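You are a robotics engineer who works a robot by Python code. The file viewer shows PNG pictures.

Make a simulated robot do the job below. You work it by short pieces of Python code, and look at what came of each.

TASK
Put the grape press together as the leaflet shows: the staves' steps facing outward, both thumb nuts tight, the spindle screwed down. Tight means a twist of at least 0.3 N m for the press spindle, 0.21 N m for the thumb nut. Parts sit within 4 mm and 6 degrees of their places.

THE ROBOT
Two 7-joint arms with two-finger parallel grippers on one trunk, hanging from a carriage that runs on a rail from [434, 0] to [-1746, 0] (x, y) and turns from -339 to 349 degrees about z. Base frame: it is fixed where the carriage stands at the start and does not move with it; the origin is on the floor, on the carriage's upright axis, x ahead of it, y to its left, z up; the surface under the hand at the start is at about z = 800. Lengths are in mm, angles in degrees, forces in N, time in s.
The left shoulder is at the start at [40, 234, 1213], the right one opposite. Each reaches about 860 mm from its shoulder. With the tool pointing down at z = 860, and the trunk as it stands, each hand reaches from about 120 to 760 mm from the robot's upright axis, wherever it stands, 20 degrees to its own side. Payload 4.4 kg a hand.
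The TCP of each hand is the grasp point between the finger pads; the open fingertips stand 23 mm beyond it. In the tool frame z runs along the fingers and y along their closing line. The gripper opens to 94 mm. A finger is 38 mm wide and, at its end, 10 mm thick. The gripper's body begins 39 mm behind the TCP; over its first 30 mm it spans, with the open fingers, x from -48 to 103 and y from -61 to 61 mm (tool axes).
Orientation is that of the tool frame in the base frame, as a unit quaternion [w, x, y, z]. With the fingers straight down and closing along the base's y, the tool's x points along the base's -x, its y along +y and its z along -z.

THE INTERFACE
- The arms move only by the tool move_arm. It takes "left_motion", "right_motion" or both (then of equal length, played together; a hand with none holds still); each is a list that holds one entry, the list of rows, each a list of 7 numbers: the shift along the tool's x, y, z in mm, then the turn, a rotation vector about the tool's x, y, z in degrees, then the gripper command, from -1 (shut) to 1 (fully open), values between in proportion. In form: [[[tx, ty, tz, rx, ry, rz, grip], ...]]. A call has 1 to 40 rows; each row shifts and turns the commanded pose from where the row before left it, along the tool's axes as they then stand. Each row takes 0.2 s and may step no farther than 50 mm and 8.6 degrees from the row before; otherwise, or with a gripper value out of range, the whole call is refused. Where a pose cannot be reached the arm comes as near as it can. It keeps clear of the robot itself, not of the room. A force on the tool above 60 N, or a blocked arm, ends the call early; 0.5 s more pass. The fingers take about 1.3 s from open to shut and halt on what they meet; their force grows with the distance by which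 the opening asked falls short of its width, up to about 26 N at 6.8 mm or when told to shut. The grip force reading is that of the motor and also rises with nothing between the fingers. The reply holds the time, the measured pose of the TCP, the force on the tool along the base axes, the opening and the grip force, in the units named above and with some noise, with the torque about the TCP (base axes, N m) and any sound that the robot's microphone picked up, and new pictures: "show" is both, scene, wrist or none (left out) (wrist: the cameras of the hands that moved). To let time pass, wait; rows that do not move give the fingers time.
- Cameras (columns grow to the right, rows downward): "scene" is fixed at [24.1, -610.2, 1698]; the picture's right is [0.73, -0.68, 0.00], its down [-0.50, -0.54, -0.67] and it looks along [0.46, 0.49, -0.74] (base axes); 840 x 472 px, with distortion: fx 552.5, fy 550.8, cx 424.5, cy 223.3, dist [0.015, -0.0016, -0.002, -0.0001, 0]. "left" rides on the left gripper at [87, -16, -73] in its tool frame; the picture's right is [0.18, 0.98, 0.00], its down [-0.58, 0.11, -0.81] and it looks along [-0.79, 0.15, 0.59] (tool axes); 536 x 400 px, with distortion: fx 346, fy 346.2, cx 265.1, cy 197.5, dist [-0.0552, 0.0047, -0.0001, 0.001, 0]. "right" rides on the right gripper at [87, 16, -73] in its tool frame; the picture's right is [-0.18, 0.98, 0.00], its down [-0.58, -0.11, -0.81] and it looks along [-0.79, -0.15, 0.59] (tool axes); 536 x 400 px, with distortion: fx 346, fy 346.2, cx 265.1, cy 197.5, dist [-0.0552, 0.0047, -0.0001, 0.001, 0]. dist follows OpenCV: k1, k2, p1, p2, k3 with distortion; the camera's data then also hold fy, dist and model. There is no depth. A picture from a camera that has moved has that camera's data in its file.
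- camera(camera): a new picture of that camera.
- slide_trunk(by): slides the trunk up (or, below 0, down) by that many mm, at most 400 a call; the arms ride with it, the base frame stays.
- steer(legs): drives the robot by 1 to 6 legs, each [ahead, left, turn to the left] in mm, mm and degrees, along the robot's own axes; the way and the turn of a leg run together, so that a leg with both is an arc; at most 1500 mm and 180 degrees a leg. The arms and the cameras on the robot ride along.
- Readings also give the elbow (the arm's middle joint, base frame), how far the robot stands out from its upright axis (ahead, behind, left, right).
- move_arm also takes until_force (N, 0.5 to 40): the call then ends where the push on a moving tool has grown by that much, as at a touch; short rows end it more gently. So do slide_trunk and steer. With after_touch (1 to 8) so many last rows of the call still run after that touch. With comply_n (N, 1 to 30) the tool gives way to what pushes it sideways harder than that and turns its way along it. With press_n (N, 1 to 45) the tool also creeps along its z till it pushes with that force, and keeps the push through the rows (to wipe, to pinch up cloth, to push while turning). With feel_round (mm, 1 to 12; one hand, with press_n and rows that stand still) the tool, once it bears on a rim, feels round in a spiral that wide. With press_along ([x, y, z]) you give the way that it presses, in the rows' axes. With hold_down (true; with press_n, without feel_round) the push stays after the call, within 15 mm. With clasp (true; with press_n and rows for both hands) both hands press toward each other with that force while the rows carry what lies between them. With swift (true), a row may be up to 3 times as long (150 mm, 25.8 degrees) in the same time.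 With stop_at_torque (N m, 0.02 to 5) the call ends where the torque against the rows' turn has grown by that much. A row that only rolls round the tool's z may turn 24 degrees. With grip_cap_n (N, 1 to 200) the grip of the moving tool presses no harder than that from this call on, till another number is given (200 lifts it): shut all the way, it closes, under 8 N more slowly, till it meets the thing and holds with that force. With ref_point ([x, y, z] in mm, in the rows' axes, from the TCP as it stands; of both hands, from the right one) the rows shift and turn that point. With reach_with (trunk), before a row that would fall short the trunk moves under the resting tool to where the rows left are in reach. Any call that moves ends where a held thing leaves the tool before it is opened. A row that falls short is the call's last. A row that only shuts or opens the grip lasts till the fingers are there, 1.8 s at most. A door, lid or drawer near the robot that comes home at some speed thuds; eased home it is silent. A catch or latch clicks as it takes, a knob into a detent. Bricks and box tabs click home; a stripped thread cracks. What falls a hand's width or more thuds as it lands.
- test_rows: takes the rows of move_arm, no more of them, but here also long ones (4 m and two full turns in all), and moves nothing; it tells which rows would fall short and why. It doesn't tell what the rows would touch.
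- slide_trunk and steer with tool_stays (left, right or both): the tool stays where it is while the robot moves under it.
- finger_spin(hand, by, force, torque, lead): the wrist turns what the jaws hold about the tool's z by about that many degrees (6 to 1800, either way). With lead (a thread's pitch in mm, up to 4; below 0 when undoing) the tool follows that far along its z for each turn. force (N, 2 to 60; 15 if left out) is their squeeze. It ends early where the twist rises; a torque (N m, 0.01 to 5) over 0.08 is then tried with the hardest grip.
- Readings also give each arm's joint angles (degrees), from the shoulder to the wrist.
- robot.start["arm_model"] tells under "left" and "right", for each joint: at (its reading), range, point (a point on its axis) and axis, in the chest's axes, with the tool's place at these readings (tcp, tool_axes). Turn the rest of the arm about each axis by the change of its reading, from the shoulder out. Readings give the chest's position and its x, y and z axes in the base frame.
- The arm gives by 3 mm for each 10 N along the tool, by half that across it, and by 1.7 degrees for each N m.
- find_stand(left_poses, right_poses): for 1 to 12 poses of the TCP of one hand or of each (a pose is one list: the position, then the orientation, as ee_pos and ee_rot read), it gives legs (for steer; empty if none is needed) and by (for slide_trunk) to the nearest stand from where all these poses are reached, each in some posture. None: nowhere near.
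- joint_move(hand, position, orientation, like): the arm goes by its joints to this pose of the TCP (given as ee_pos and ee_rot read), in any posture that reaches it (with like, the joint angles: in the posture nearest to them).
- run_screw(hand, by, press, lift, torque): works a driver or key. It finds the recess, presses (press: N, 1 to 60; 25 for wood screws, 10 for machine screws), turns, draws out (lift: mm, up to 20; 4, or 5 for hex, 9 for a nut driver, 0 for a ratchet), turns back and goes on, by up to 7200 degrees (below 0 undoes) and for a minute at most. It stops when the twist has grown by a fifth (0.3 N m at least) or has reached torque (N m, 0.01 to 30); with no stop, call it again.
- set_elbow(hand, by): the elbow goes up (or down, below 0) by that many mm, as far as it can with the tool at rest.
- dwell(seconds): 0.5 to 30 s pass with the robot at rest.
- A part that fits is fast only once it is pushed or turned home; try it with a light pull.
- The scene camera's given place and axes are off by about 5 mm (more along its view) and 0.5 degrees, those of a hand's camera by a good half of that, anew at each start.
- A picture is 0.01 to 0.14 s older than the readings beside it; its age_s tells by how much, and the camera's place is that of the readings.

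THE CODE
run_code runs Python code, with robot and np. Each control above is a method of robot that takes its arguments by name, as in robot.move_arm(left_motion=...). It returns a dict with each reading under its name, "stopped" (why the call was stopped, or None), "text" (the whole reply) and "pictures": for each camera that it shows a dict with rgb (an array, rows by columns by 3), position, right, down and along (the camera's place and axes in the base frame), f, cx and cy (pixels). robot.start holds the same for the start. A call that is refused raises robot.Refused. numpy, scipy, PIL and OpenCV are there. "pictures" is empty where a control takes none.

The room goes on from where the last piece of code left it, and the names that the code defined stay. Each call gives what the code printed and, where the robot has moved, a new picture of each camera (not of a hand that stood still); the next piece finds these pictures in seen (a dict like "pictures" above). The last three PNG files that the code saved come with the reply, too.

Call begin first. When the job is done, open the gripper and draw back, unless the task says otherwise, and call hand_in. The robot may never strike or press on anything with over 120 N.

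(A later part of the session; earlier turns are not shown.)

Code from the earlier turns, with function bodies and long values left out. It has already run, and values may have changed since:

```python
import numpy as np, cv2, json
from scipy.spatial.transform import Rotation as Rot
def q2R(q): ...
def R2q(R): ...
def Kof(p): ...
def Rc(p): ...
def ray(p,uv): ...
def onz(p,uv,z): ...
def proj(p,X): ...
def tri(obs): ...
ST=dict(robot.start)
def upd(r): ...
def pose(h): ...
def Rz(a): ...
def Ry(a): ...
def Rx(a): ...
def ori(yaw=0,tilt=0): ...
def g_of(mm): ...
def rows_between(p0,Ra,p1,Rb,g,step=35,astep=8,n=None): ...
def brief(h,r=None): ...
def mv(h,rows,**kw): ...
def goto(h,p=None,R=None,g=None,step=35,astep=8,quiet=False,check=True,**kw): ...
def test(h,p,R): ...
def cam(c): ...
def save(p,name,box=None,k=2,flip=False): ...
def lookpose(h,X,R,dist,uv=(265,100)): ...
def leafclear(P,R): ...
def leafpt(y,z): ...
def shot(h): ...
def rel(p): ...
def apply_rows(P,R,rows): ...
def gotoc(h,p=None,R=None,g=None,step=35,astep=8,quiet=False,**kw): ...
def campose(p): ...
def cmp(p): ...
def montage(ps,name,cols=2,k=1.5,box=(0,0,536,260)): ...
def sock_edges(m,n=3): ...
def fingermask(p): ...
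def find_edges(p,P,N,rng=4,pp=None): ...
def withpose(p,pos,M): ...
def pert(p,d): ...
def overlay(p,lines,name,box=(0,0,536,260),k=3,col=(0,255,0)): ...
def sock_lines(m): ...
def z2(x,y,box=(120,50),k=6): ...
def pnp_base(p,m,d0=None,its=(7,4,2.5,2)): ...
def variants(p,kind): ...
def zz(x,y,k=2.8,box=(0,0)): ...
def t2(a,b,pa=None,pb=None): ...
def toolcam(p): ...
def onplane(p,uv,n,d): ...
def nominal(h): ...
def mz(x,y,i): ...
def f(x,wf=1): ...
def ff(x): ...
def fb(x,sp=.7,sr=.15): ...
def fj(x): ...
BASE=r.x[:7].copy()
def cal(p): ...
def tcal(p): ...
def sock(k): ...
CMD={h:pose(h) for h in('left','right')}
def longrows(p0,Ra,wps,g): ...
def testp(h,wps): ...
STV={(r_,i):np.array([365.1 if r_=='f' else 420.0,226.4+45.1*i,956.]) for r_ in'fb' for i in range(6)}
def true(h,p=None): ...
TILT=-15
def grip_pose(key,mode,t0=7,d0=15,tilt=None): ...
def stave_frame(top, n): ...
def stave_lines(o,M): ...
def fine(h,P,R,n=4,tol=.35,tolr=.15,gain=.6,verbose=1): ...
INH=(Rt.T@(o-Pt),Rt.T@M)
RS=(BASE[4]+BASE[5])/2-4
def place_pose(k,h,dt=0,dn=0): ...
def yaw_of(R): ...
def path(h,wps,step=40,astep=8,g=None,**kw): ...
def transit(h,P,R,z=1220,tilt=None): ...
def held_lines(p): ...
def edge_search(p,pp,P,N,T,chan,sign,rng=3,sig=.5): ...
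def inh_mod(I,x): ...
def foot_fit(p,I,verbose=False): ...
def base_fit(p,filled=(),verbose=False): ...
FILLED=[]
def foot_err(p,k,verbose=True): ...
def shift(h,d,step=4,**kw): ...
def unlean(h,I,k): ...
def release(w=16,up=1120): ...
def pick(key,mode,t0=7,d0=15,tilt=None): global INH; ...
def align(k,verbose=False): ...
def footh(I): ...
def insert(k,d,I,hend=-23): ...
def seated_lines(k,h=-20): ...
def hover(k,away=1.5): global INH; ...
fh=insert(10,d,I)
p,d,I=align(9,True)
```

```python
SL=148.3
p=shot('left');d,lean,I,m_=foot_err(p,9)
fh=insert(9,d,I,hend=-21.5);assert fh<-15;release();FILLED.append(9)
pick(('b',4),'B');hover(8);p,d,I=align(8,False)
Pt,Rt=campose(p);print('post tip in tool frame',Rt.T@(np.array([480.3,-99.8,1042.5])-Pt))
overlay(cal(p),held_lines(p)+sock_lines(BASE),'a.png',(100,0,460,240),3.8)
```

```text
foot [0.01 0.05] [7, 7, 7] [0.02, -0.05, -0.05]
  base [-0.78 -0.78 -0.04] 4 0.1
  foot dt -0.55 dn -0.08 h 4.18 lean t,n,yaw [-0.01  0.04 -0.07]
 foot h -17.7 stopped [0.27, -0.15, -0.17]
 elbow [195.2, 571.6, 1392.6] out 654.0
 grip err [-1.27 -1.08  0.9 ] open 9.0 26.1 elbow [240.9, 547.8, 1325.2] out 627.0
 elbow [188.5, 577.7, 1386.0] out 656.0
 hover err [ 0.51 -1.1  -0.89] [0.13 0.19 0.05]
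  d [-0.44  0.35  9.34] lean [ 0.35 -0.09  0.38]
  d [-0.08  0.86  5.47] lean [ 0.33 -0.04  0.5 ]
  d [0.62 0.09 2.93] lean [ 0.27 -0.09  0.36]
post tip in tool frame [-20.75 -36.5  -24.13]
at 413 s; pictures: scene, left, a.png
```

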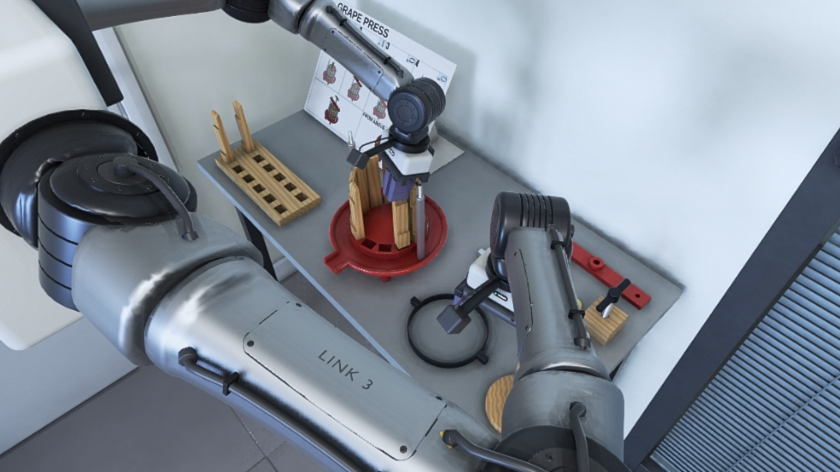

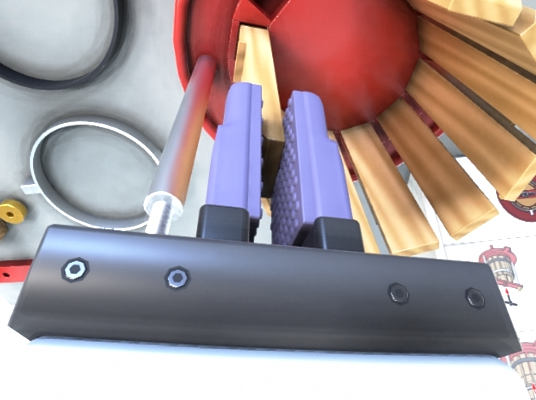

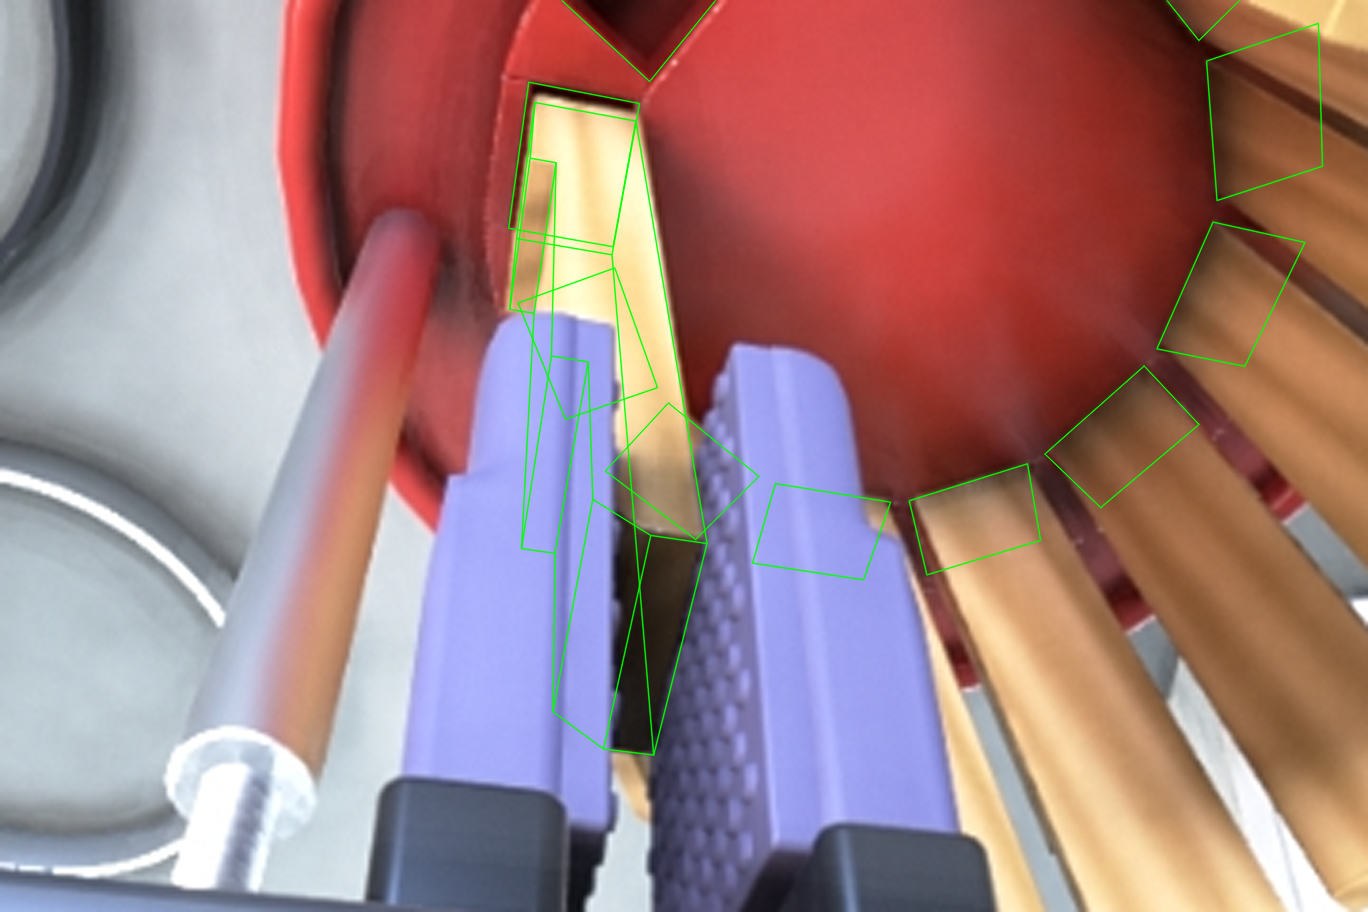

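```python
fh=insert(8,d,I,hend=-9.3)
gotoc('left',g=g_of(15),quiet=True);p=shot('left');brief('left')
shift('left',[0,0,30],step=8);p=shot('left')
overlay(cal(p),sum([seated_lines(k,-18.3) for k in (8,0,1,2)],[]),'a.png',(160,0,520,260),3.8)
gotoc('left',[*CMD['left'][0][:2],1120],g=g_of(30),quiet=True);FILLED.append(8)
```

```text
foot h -10.1 free [0.29, 0.13, -0.08]
left t 416.6 p [ 464.1  -57.8 1010.6] yaw -15.5 z [-0.25  0.06 -0.97] F [0.1, -0.3, 0.7] T [-0.04, 0.0, 0.02] open 15.0 ff 0.0 stop None
at 419 s; pictures: scene, left, a.png
```

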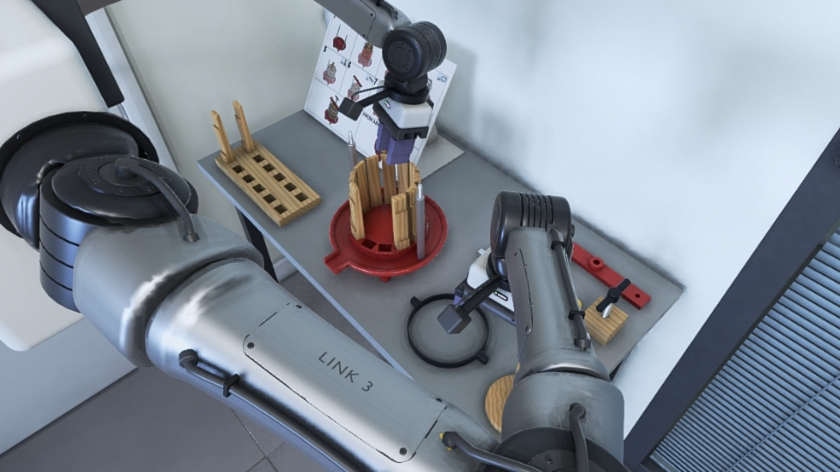

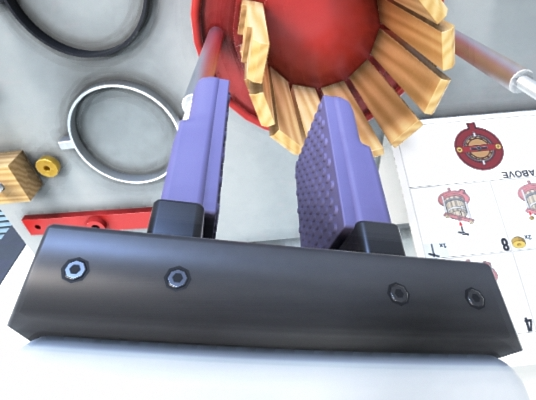

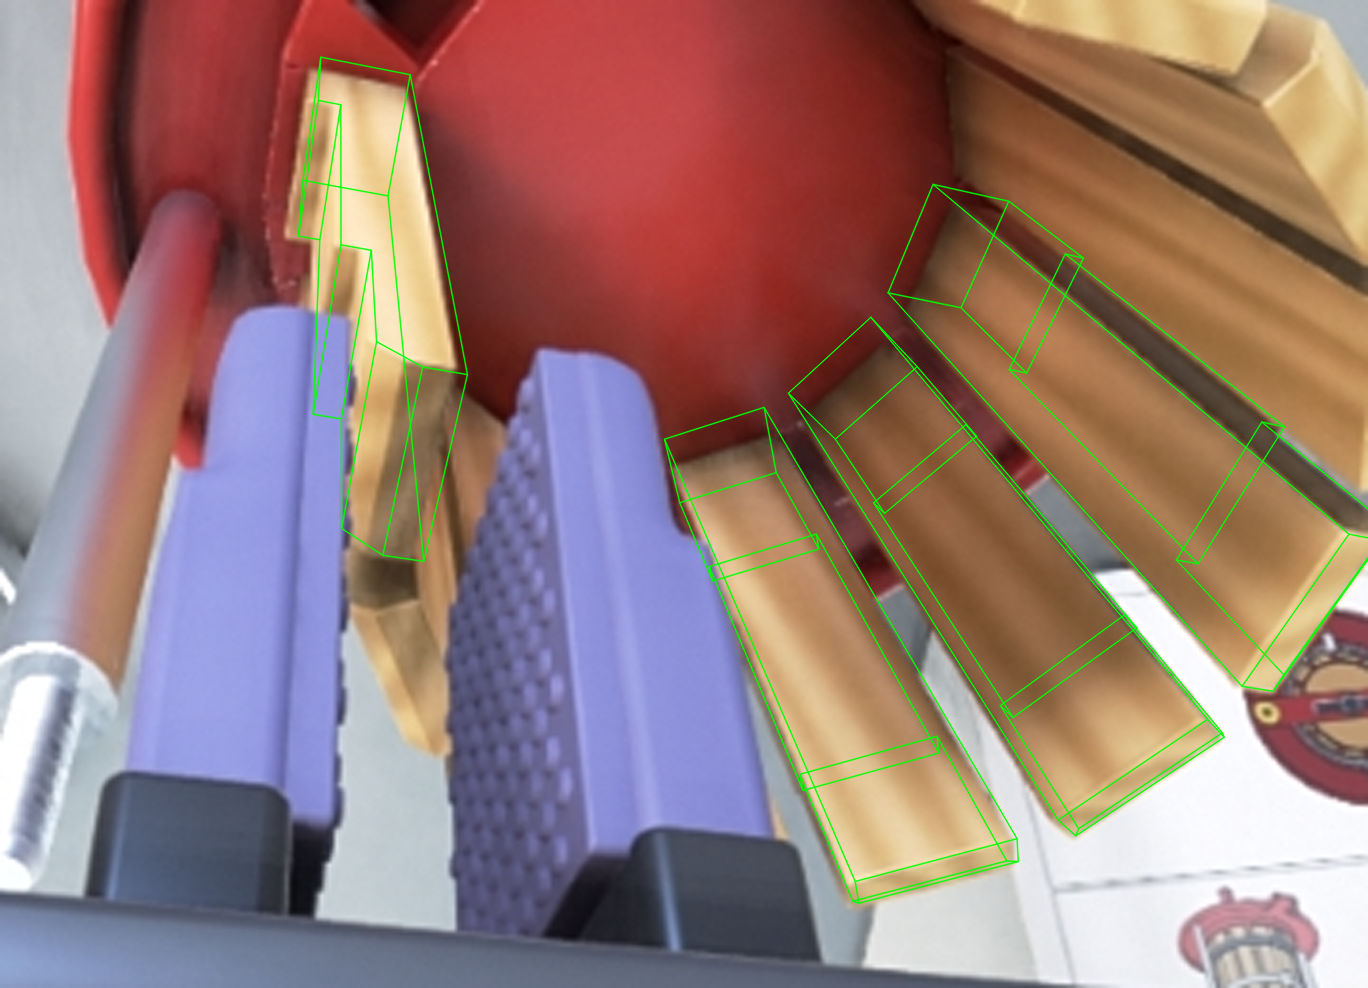

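```python
def pick_low(key,mode,t0=7,d0=15,tilt=None):
    global INH
    h='left';P,R=grip_pose(key,mode,t0,d0,tilt)
    transit(h,np.array([P[0],300,1120]),R,z=1120)
    path(h,[([P[0],300,P[2]+45],R),(P+[0,0,45],R)]);print(' elbow',ST['left_elbow'],'out',ST['stands out'][2])
    shift(h,[0,0,-15],step=8)
    p=shot(h);Pt,Rt=campose(p);e=P+[0,0,30]-Pt;D=R@Rt.T
    assert np.abs(e).max()<6,e
    r=gotoc(h,CMD[h][0]+e-[0,0,30],D@CMD[h][1],step=6,until_force=5,quiet=True)
    assert not r['stopped'],r['stopped']
    gotoc(h,g=-1,quiet=True);pg=shot(h);Pt,Rt=campose(pg)
    print(' grip err',P-Pt,'open',ST['left_opening'],ST['left_finger_force'],'elbow',ST['left_elbow'],'out',ST['stands out'][2])
    assert 8<ST['left_opening']<10.5
    o,M=stave_frame(STV[key],[-1,0,0]);oi=Rt.T@(o-Pt);oi[1]=0
    INH=(oi,R.T@M)
    r=shift(h,[0,0,24],step=6);assert not r['stopped']
    r=shift(h,[0,0,30],step=15);print(' elbow',ST['left_elbow'],'out',ST['stands out'][2])
    P0,Ra=CMD[h];r=gotoc(h,[P0[0],290,P0[2]+20],quiet=True,step=30);assert not r['stopped']
pick_low(('b',5),'B');hover(7);p,d,I=align(7,True)
overlay(cal(p),held_lines(p)+sock_lines(BASE),'a.png',(100,0,460,240),3.8)
```

```text
elbow [200.8, 571.7, 1346.6] out 651.0
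 grip err [ 0.18  0.04 -0.94] open 9.3 26.0 elbow [218.1, 562.7, 1326.0] out 640.0
 elbow [196.4, 575.4, 1347.1] out 652.0
 hover err [ 2.89  1.29 -0.7 ] [ 0.29  0.1  -0.31]
  foot [0.5  0.23] [7, 7, 7] [0.1, -0.3, -0.38]
  base [-1.33 -0.39  0.02] 5 0.08
  foot dt -3.17 dn 4.89 h 11.34 lean t,n,yaw [ 0.39 -0.74 -0.22]
  foot [0.44 0.24] [7, 7, 7] [0.04, -0.12, -0.13]
  base [-1.03 -0.63  0.02] 7 0.21
  foot dt 0.18 dn -0.27 h 10.20 lean t,n,yaw [0.03 0.11 0.41]
  d [ 0.32  0.05 10.2 ] lean [0.03 0.11 0.41]
  foot [0.42 0.24] [7, 7, 7] [0.05, -0.13, -0.14]
  base [ 0.93 -0.61  0.04] 7 0.14
  foot dt 1.13 dn -0.25 h 6.23 lean t,n,yaw [-0.08  0.15  0.22]
  d [ 0.97 -0.64  6.23] lean [-0.08  0.15  0.22]
  foot [0.41 0.24] [7, 7, 7] [0.05, -0.15, -0.14]
  base [-0.04  0.17 -0.01] 5 0.11
  foot dt 0.07 dn -0.43 h 1.49 lean t,n,yaw [-0.05  0.13  0.37]
  d [0.36 0.25 1.49] lean [-0.05  0.13  0.37]
at 448 s; pictures: scene, left, a.png
```

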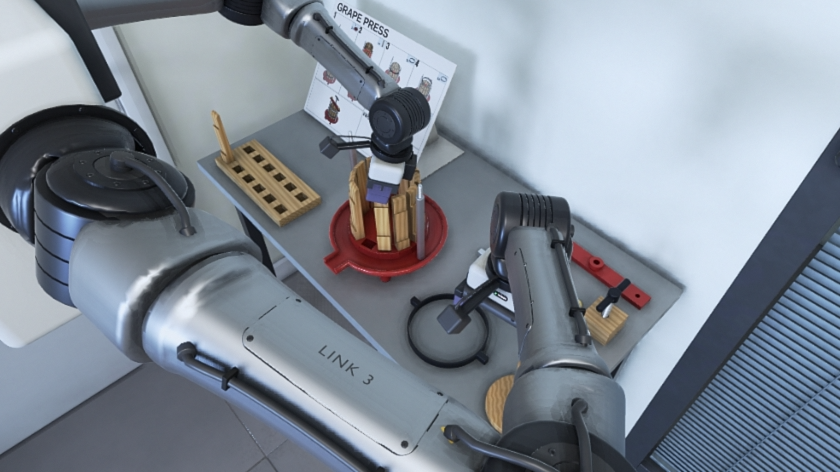

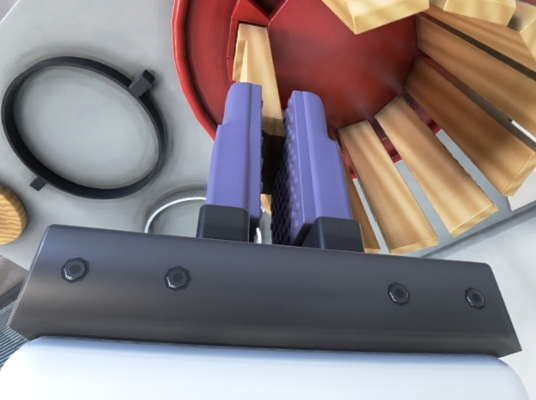

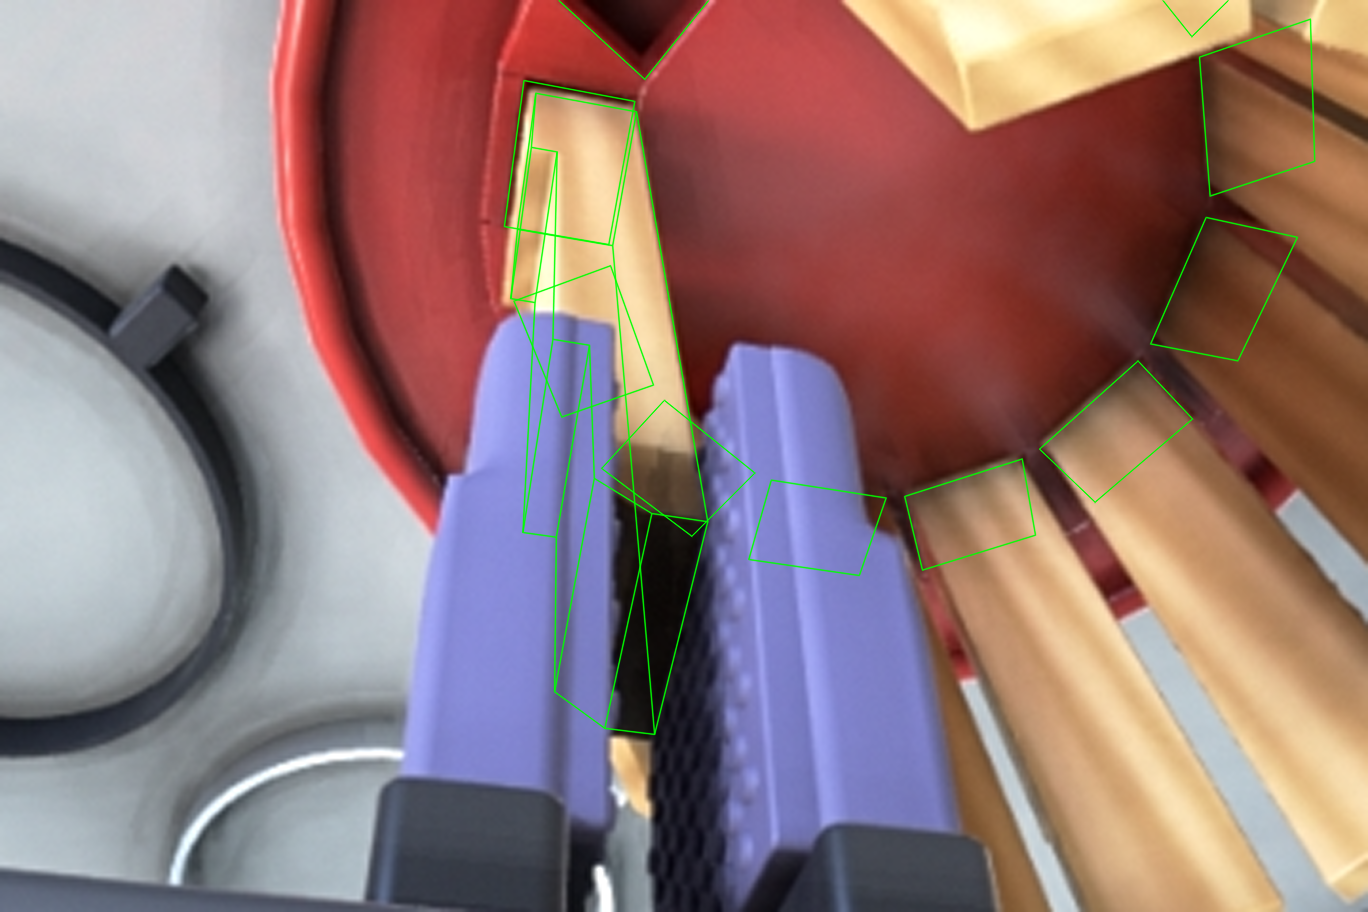

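```python
fh=insert(7,d,I,hend=-21.5);assert fh<-15;release();FILLED.append(7)
pick_low(('f',5),'B',t0=6,d0=12.5)
h='left';INH=inh_mod(INH,[-0.4,-0.05])
P,R=place_pose(6,14,dt=0,dn=7)
r=transit(h,P,R);r=gotoc(h,P+[0,0,130],R,quiet=True,step=20)
p=shot(h);Pt,Rt=campose(p);e=P+[0,0,130]-Pt;D=R@Rt.T;print(' hover err',e,Rot.from_matrix(D).as_rotvec(degrees=True))
r=gotoc(h,CMD[h][0]+e*.5-[0,0,130],D@CMD[h][1],step=5,quiet=True,until_force=3);print(r['stopped'])
p=shot(h);d,lean,I,m_=foot_err(p,6)
overlay(cal(p),held_lines(p)+sock_lines(BASE),'a.png',(160,0,400,160),5.5)
```

```text
foot h -18.1 stopped [-0.21, 0.42, 0.7]
 elbow [157.2, 589.5, 1349.0] out 666.0
 grip err [-0.16 -2.41 -0.49] open 8.8 26.2 elbow [179.6, 581.3, 1329.5] out 659.0
 elbow [150.8, 590.1, 1345.2] out 668.0
 hover err [-0.25  0.83  0.29] [-0.31  0.15  0.13]
None
  foot [-0.35  0.63] [7, 7, 7] [0.09, -0.31, -0.36]
  base [-2.32  0.29 -0.05] 3 0.13
  foot dt 0.12 dn 8.68 h 17.05 lean t,n,yaw [ 0.66  0.03 -0.2 ]
at 478 s; pictures: scene, left, a.png
```

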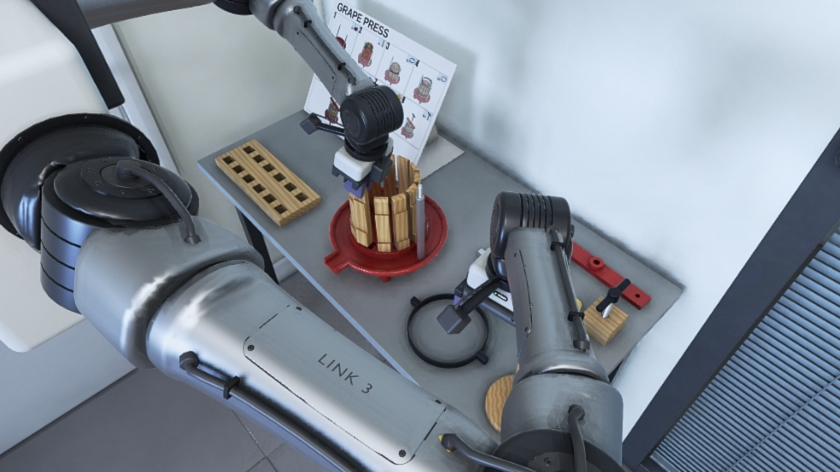

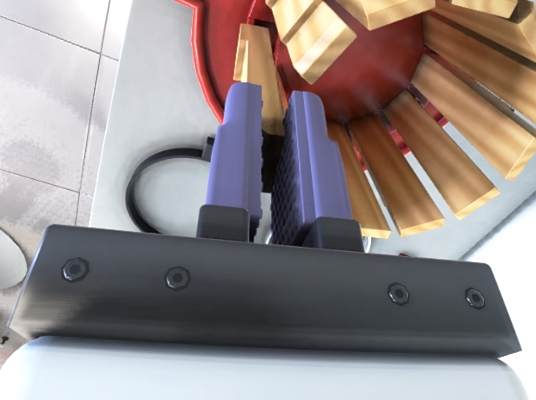

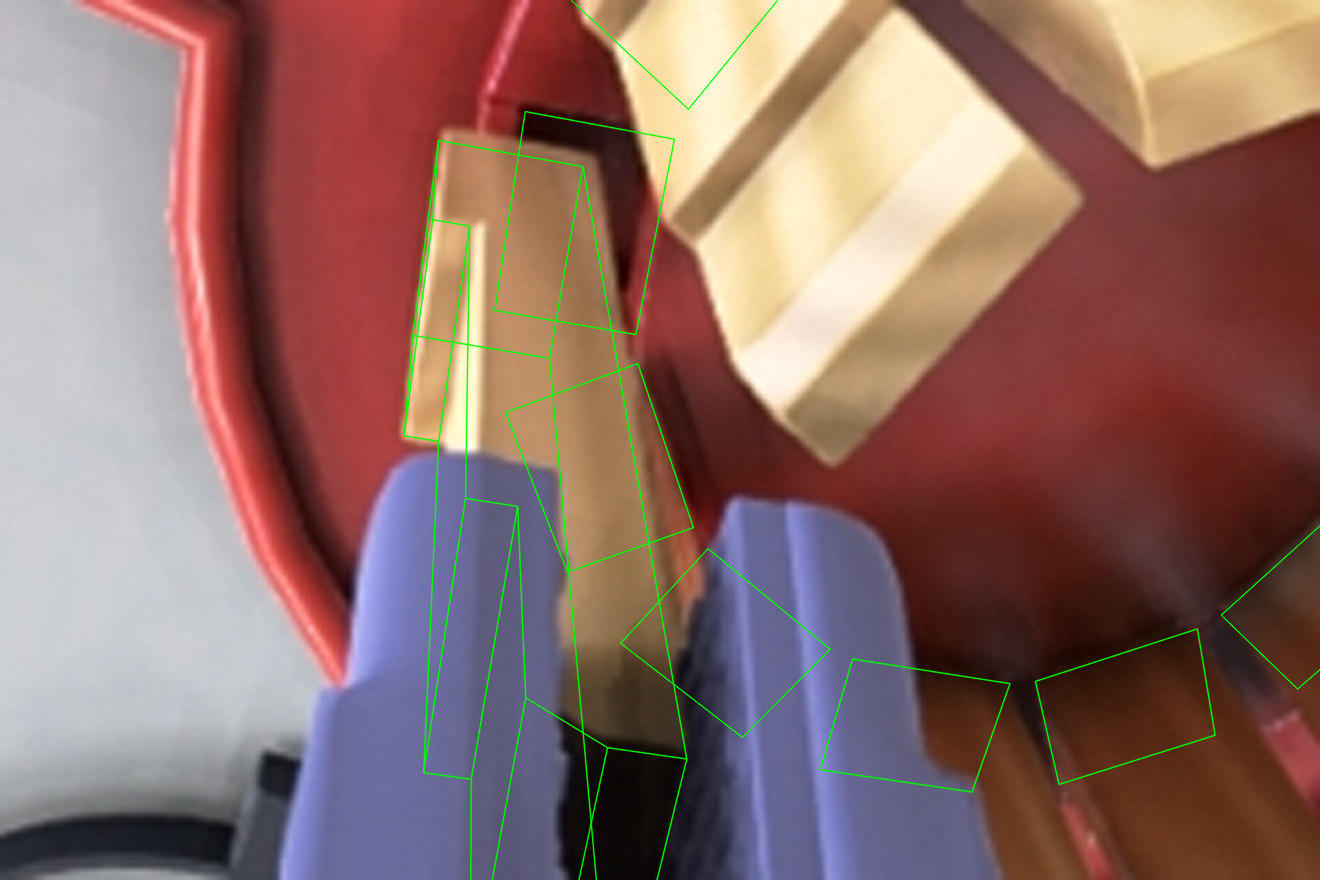

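```python
P1,R1=unlean(h,I,6);gotoc(h,P1+[-d[0],-d[1],-(d[2]-9)],R1,step=2,quiet=True,until_force=3);print(ST['stopped'])
p=shot(h);d,lean,I,m_=foot_err(p,6)
def held_lines2(p,I):
    Pt,Rt=campose(p);return stave_lines(Pt+Rt@I[0],Rt@I[1])
overlay(cal(p),held_lines2(p,I)+sock_lines(m_),'a.png',(210,0,310,80),12);save(p,'b.png',(210,0,310,80),12)
```

```text
None
  foot [-0.26  0.63] [5, 7, 0] [-0.0, 0.0, None]
  base [-0.01  0.05 -0.01] 1 0.01
  foot dt -0.18 dn 2.18 h 7.47 lean t,n,yaw [-0.14 -0.14 -0.06]
at 481 s; pictures: scene, left, a.png, b.png
```

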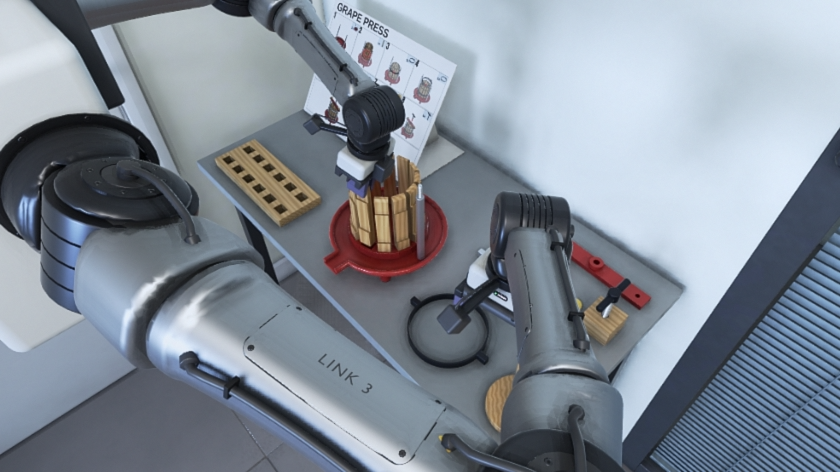

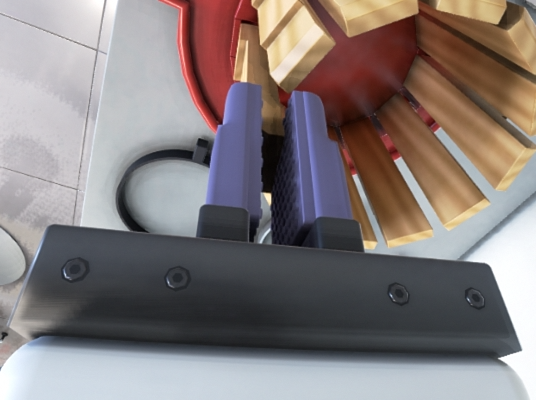

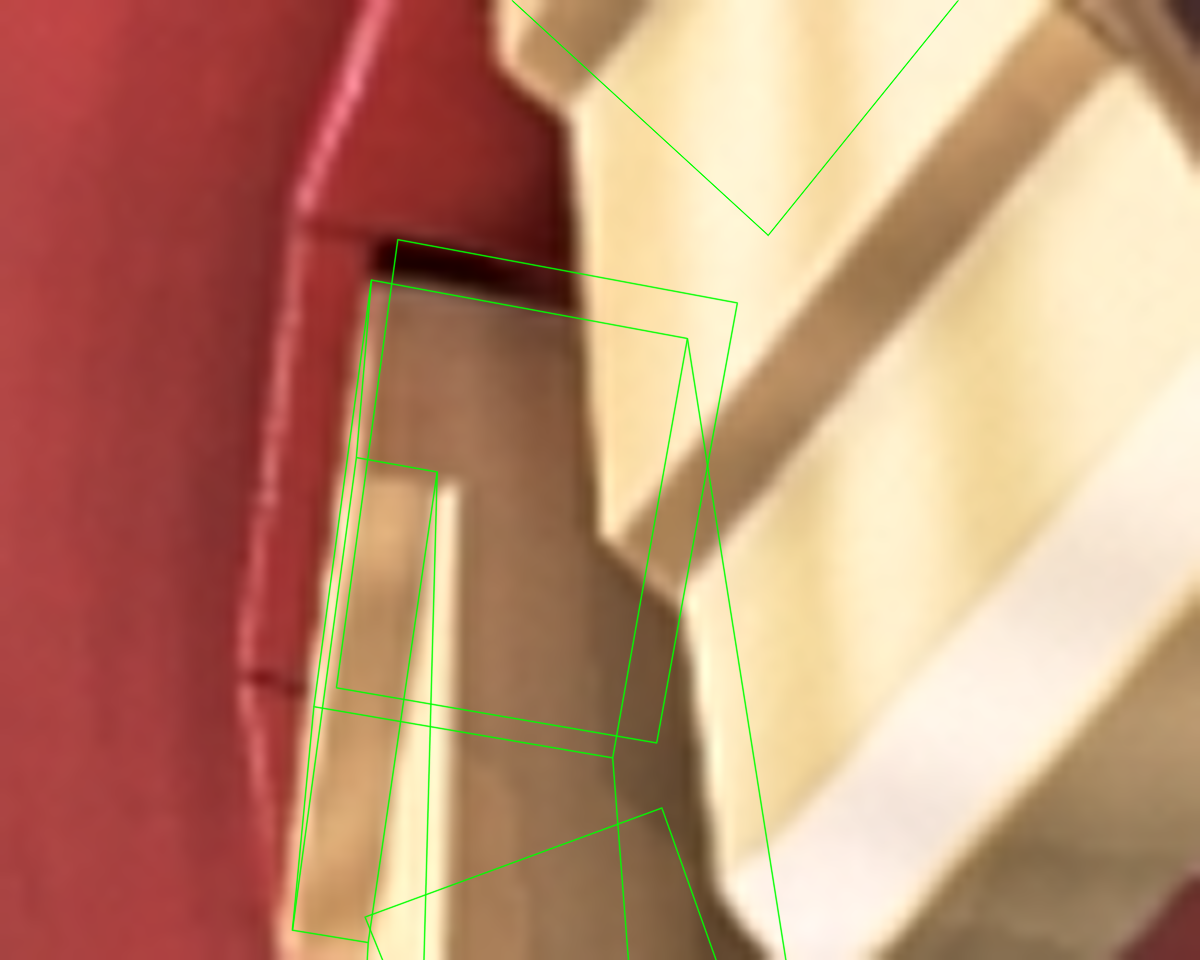

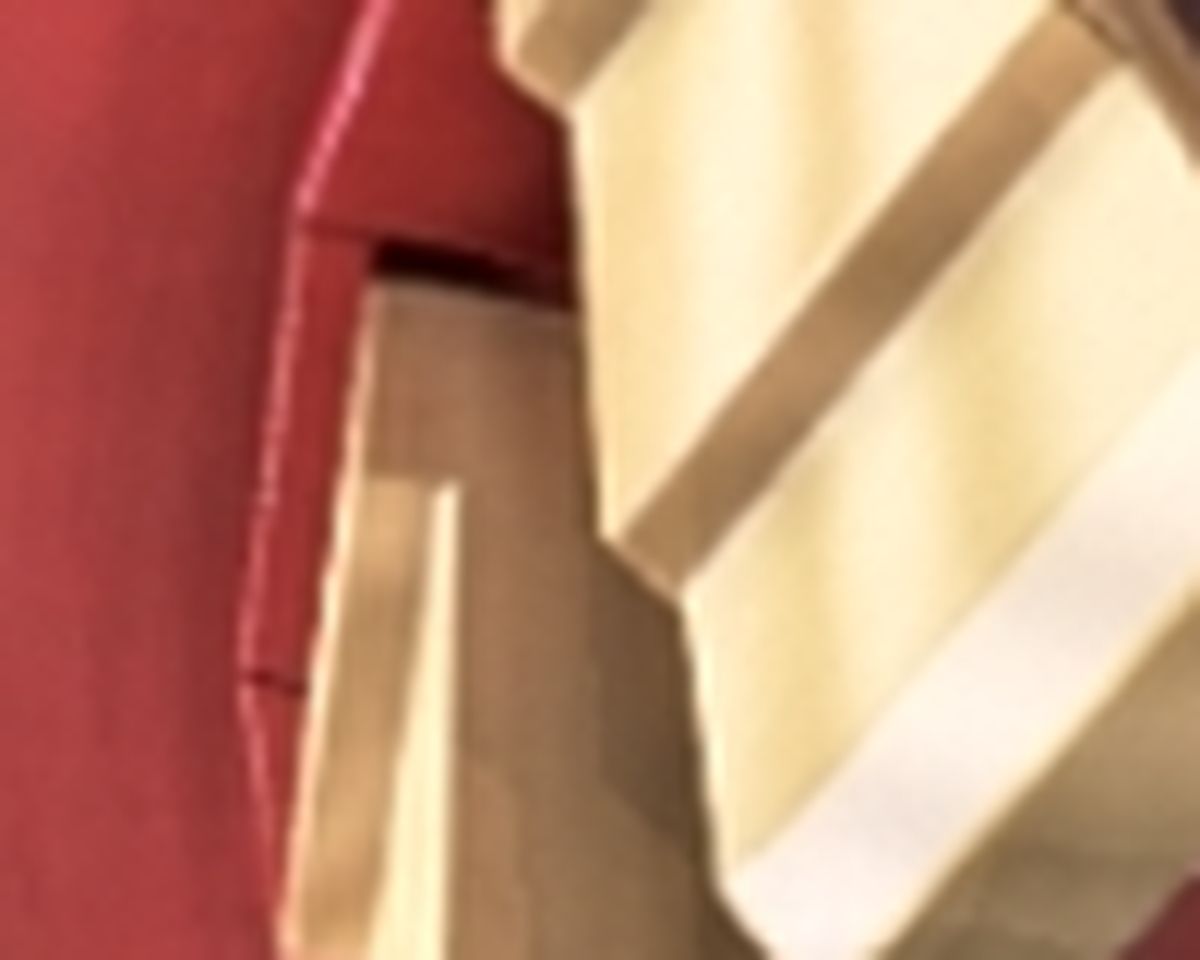

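```python
th,er,et=sock(6)
shift(h,-er*.7+[0,0,-4],step=2,until_force=3)
p=shot(h);d,lean,I_,m_=foot_err(p,6);save(p,'a.png',(210,0,310,80),10)
r=shift(h,[0,0,-8-d[2]],step=2,until_force=3);fh,p=footh(I);print(fh,r['stopped'],ST['left_mean force'])
save(p,'b.png',(210,0,310,80),10)
```

```text
foot [-0.28  0.59] [4, 7, 0] [-0.01, 0.0, None]
  base [0. 0. 0.] 0 0.0
  foot dt -1.50 dn 0.48 h 4.23 lean t,n,yaw [-0.16 -0.21 -0.18]
-6.5772344013767 stopped in row 7 (left hand): the force on the tool changed by as much as was asked; the commanded pose now lies on the row's line, as far along as the tool got [0.43, -0.18, 0.28]
at 485 s; pictures: scene, left, a.png, b.png
```

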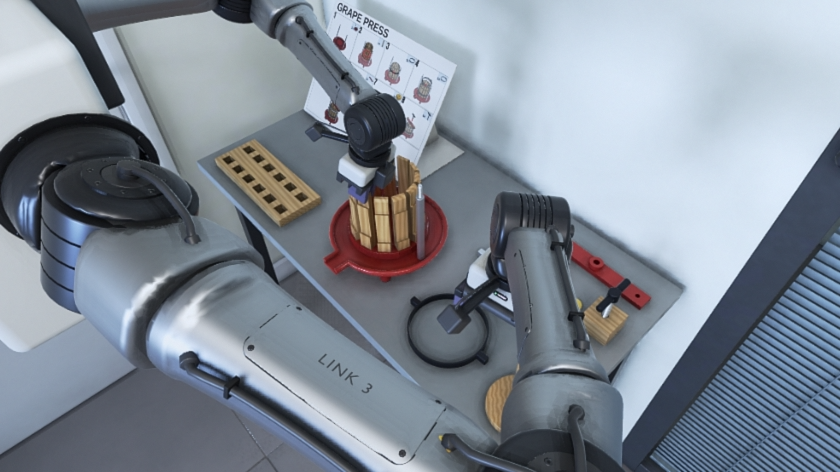

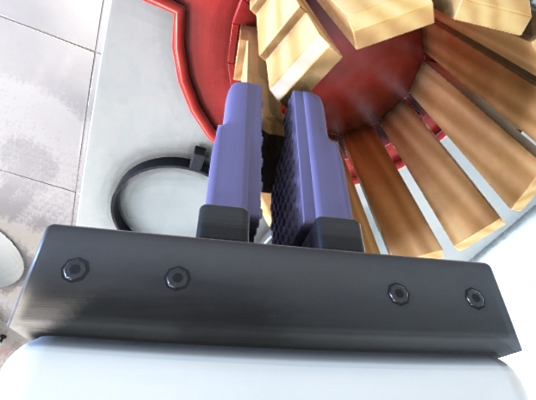

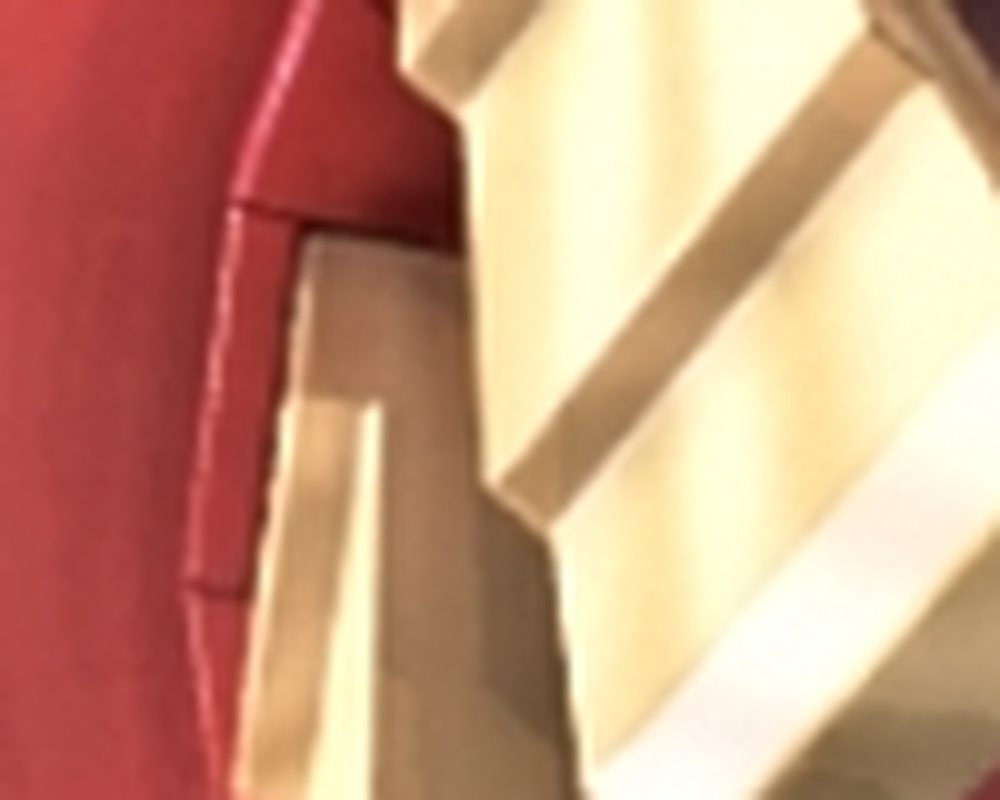

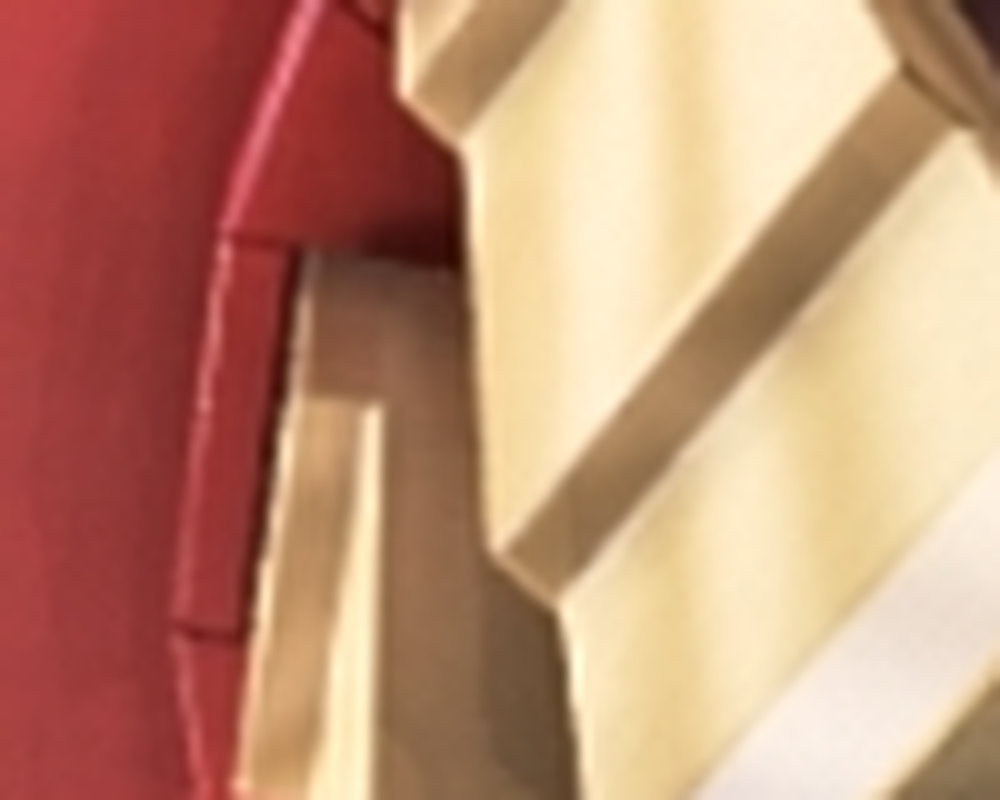

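```python
shift(h,[0,0,0.5],step=1)
gotoc('left',g=g_of(14),quiet=True);upd(robot.dwell(seconds=1));brief('left')
shift('left',[0,0,30],step=6);p=shot('left')
gotoc('left',[*CMD['left'][0][:2],1130],g=1,quiet=True);FILLED.append(6)
transit('left',np.array([420,15,1110.]),ori(-10,-15),z=1130)
p=shot('left');pring=p
def top_lines(k,h=-18.3):
    th,er,et=sock(k);o,M=stave_frame(np.r_[BASE[:2],BASE[2]+SL+h]+er*RS,er)
    return [[o+M@[t,n,0] for t,n in[(-12,-5),(12,-5),(12,0),(-12,0),(-12,-5)]]]
overlay(cal(p),sum([top_lines(k) for k in range(12)],[]),'a.png',(80,0,420,260),4)
```

```text
left t 487.5 p [ 422.   -10.6 1016.9] yaw -75.9 z [-0.07  0.24 -0.97] F [0.3, 0.3, 0.2] T [-0.01, -0.01, 0.02] open 14.2 ff 0.0 stop None
at 494 s; pictures: scene, left, a.png
```

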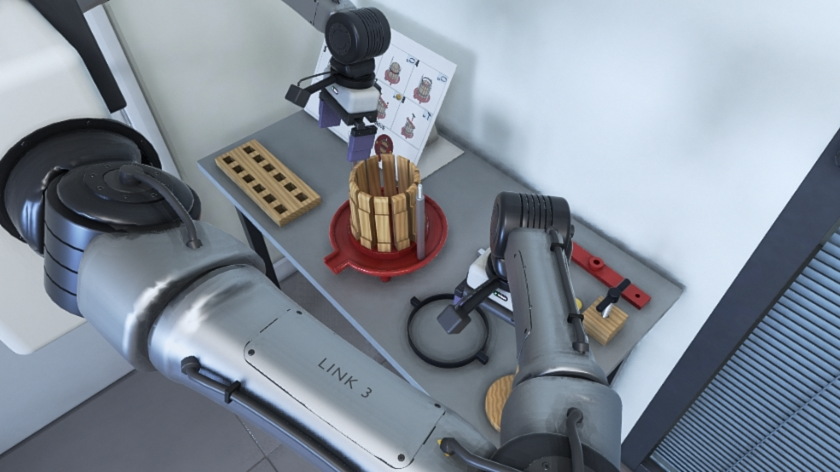

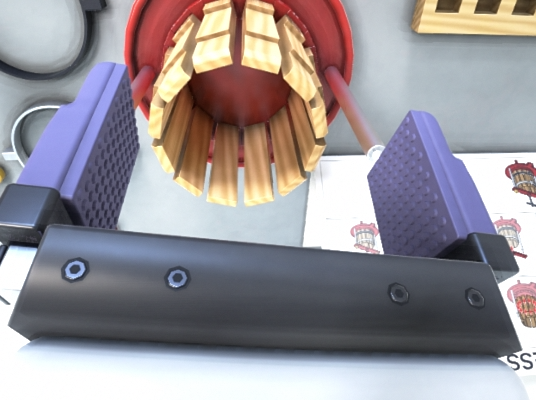

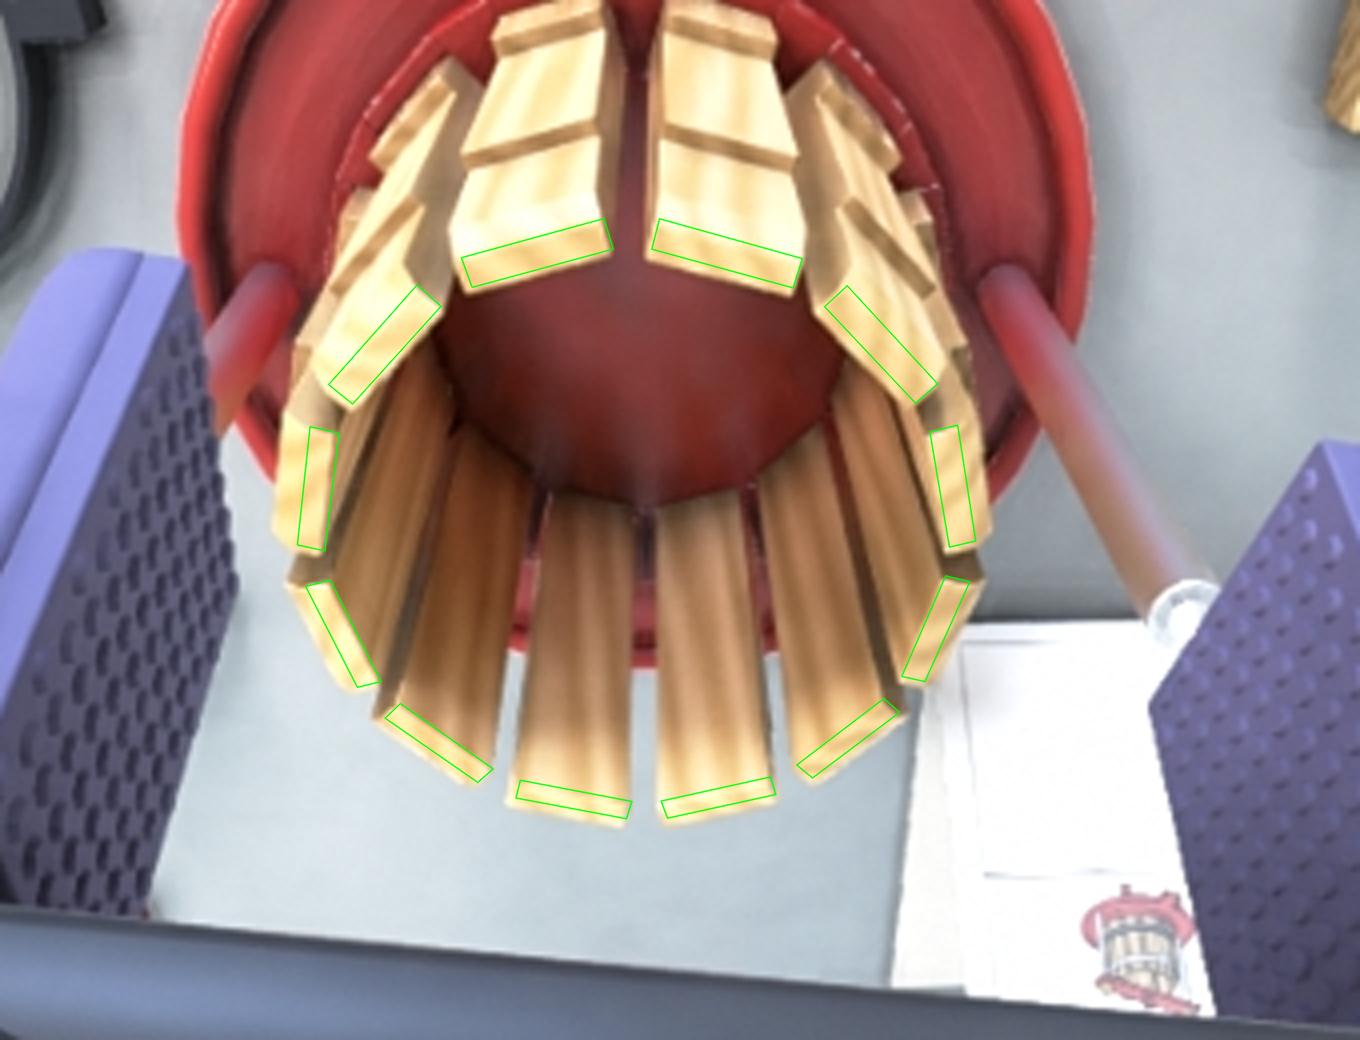

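```python
print(testp('right',[([430,-270,1130],ori(0,0))]),testp('left',[([420,60,1200],ori(-50,15)),([430,0,1230],ori(-100,45))]))
gotoc('right',[430,-270,1130],ori(0,0))
path('left',[([420,60,1200],ori(-50,15)),([430,0,1230],ori(-100,45))]);brief('left')
pv=shot('left');pr=shot('right');Pr,Rr=campose(pr)
Lb=[[Pr+Rr@[x,0,z] for x,z in[(-19,23),(19,23),(19,-39),(103,-39),(103,-69),(-48,-69),(-48,-39),(-19,-39),(-19,23)]]]
overlay(cal(pv),Lb,'a.png',(60,0,480,260),3.2)
```

```text
every row is in reach every row is in reach
right t 495.3 p [ 433.7 -269.1 1131.8] yaw -0.1 z [ 0.  0. -1.] F [0.5, 0.0, -0.2] T [-0.01, -0.01, 0.0] open 94.1 ff 0.0 stop None
left t 498.9 p [ 429.2    1.5 1230.7] yaw -99.9 z [-0.12 -0.7  -0.71] F [0.1, -0.1, 0.4] T [0.01, -0.01, 0.02] open 94.0 ff 0.2 stop None
at 500 s; pictures: scene, right, left, a.png
```

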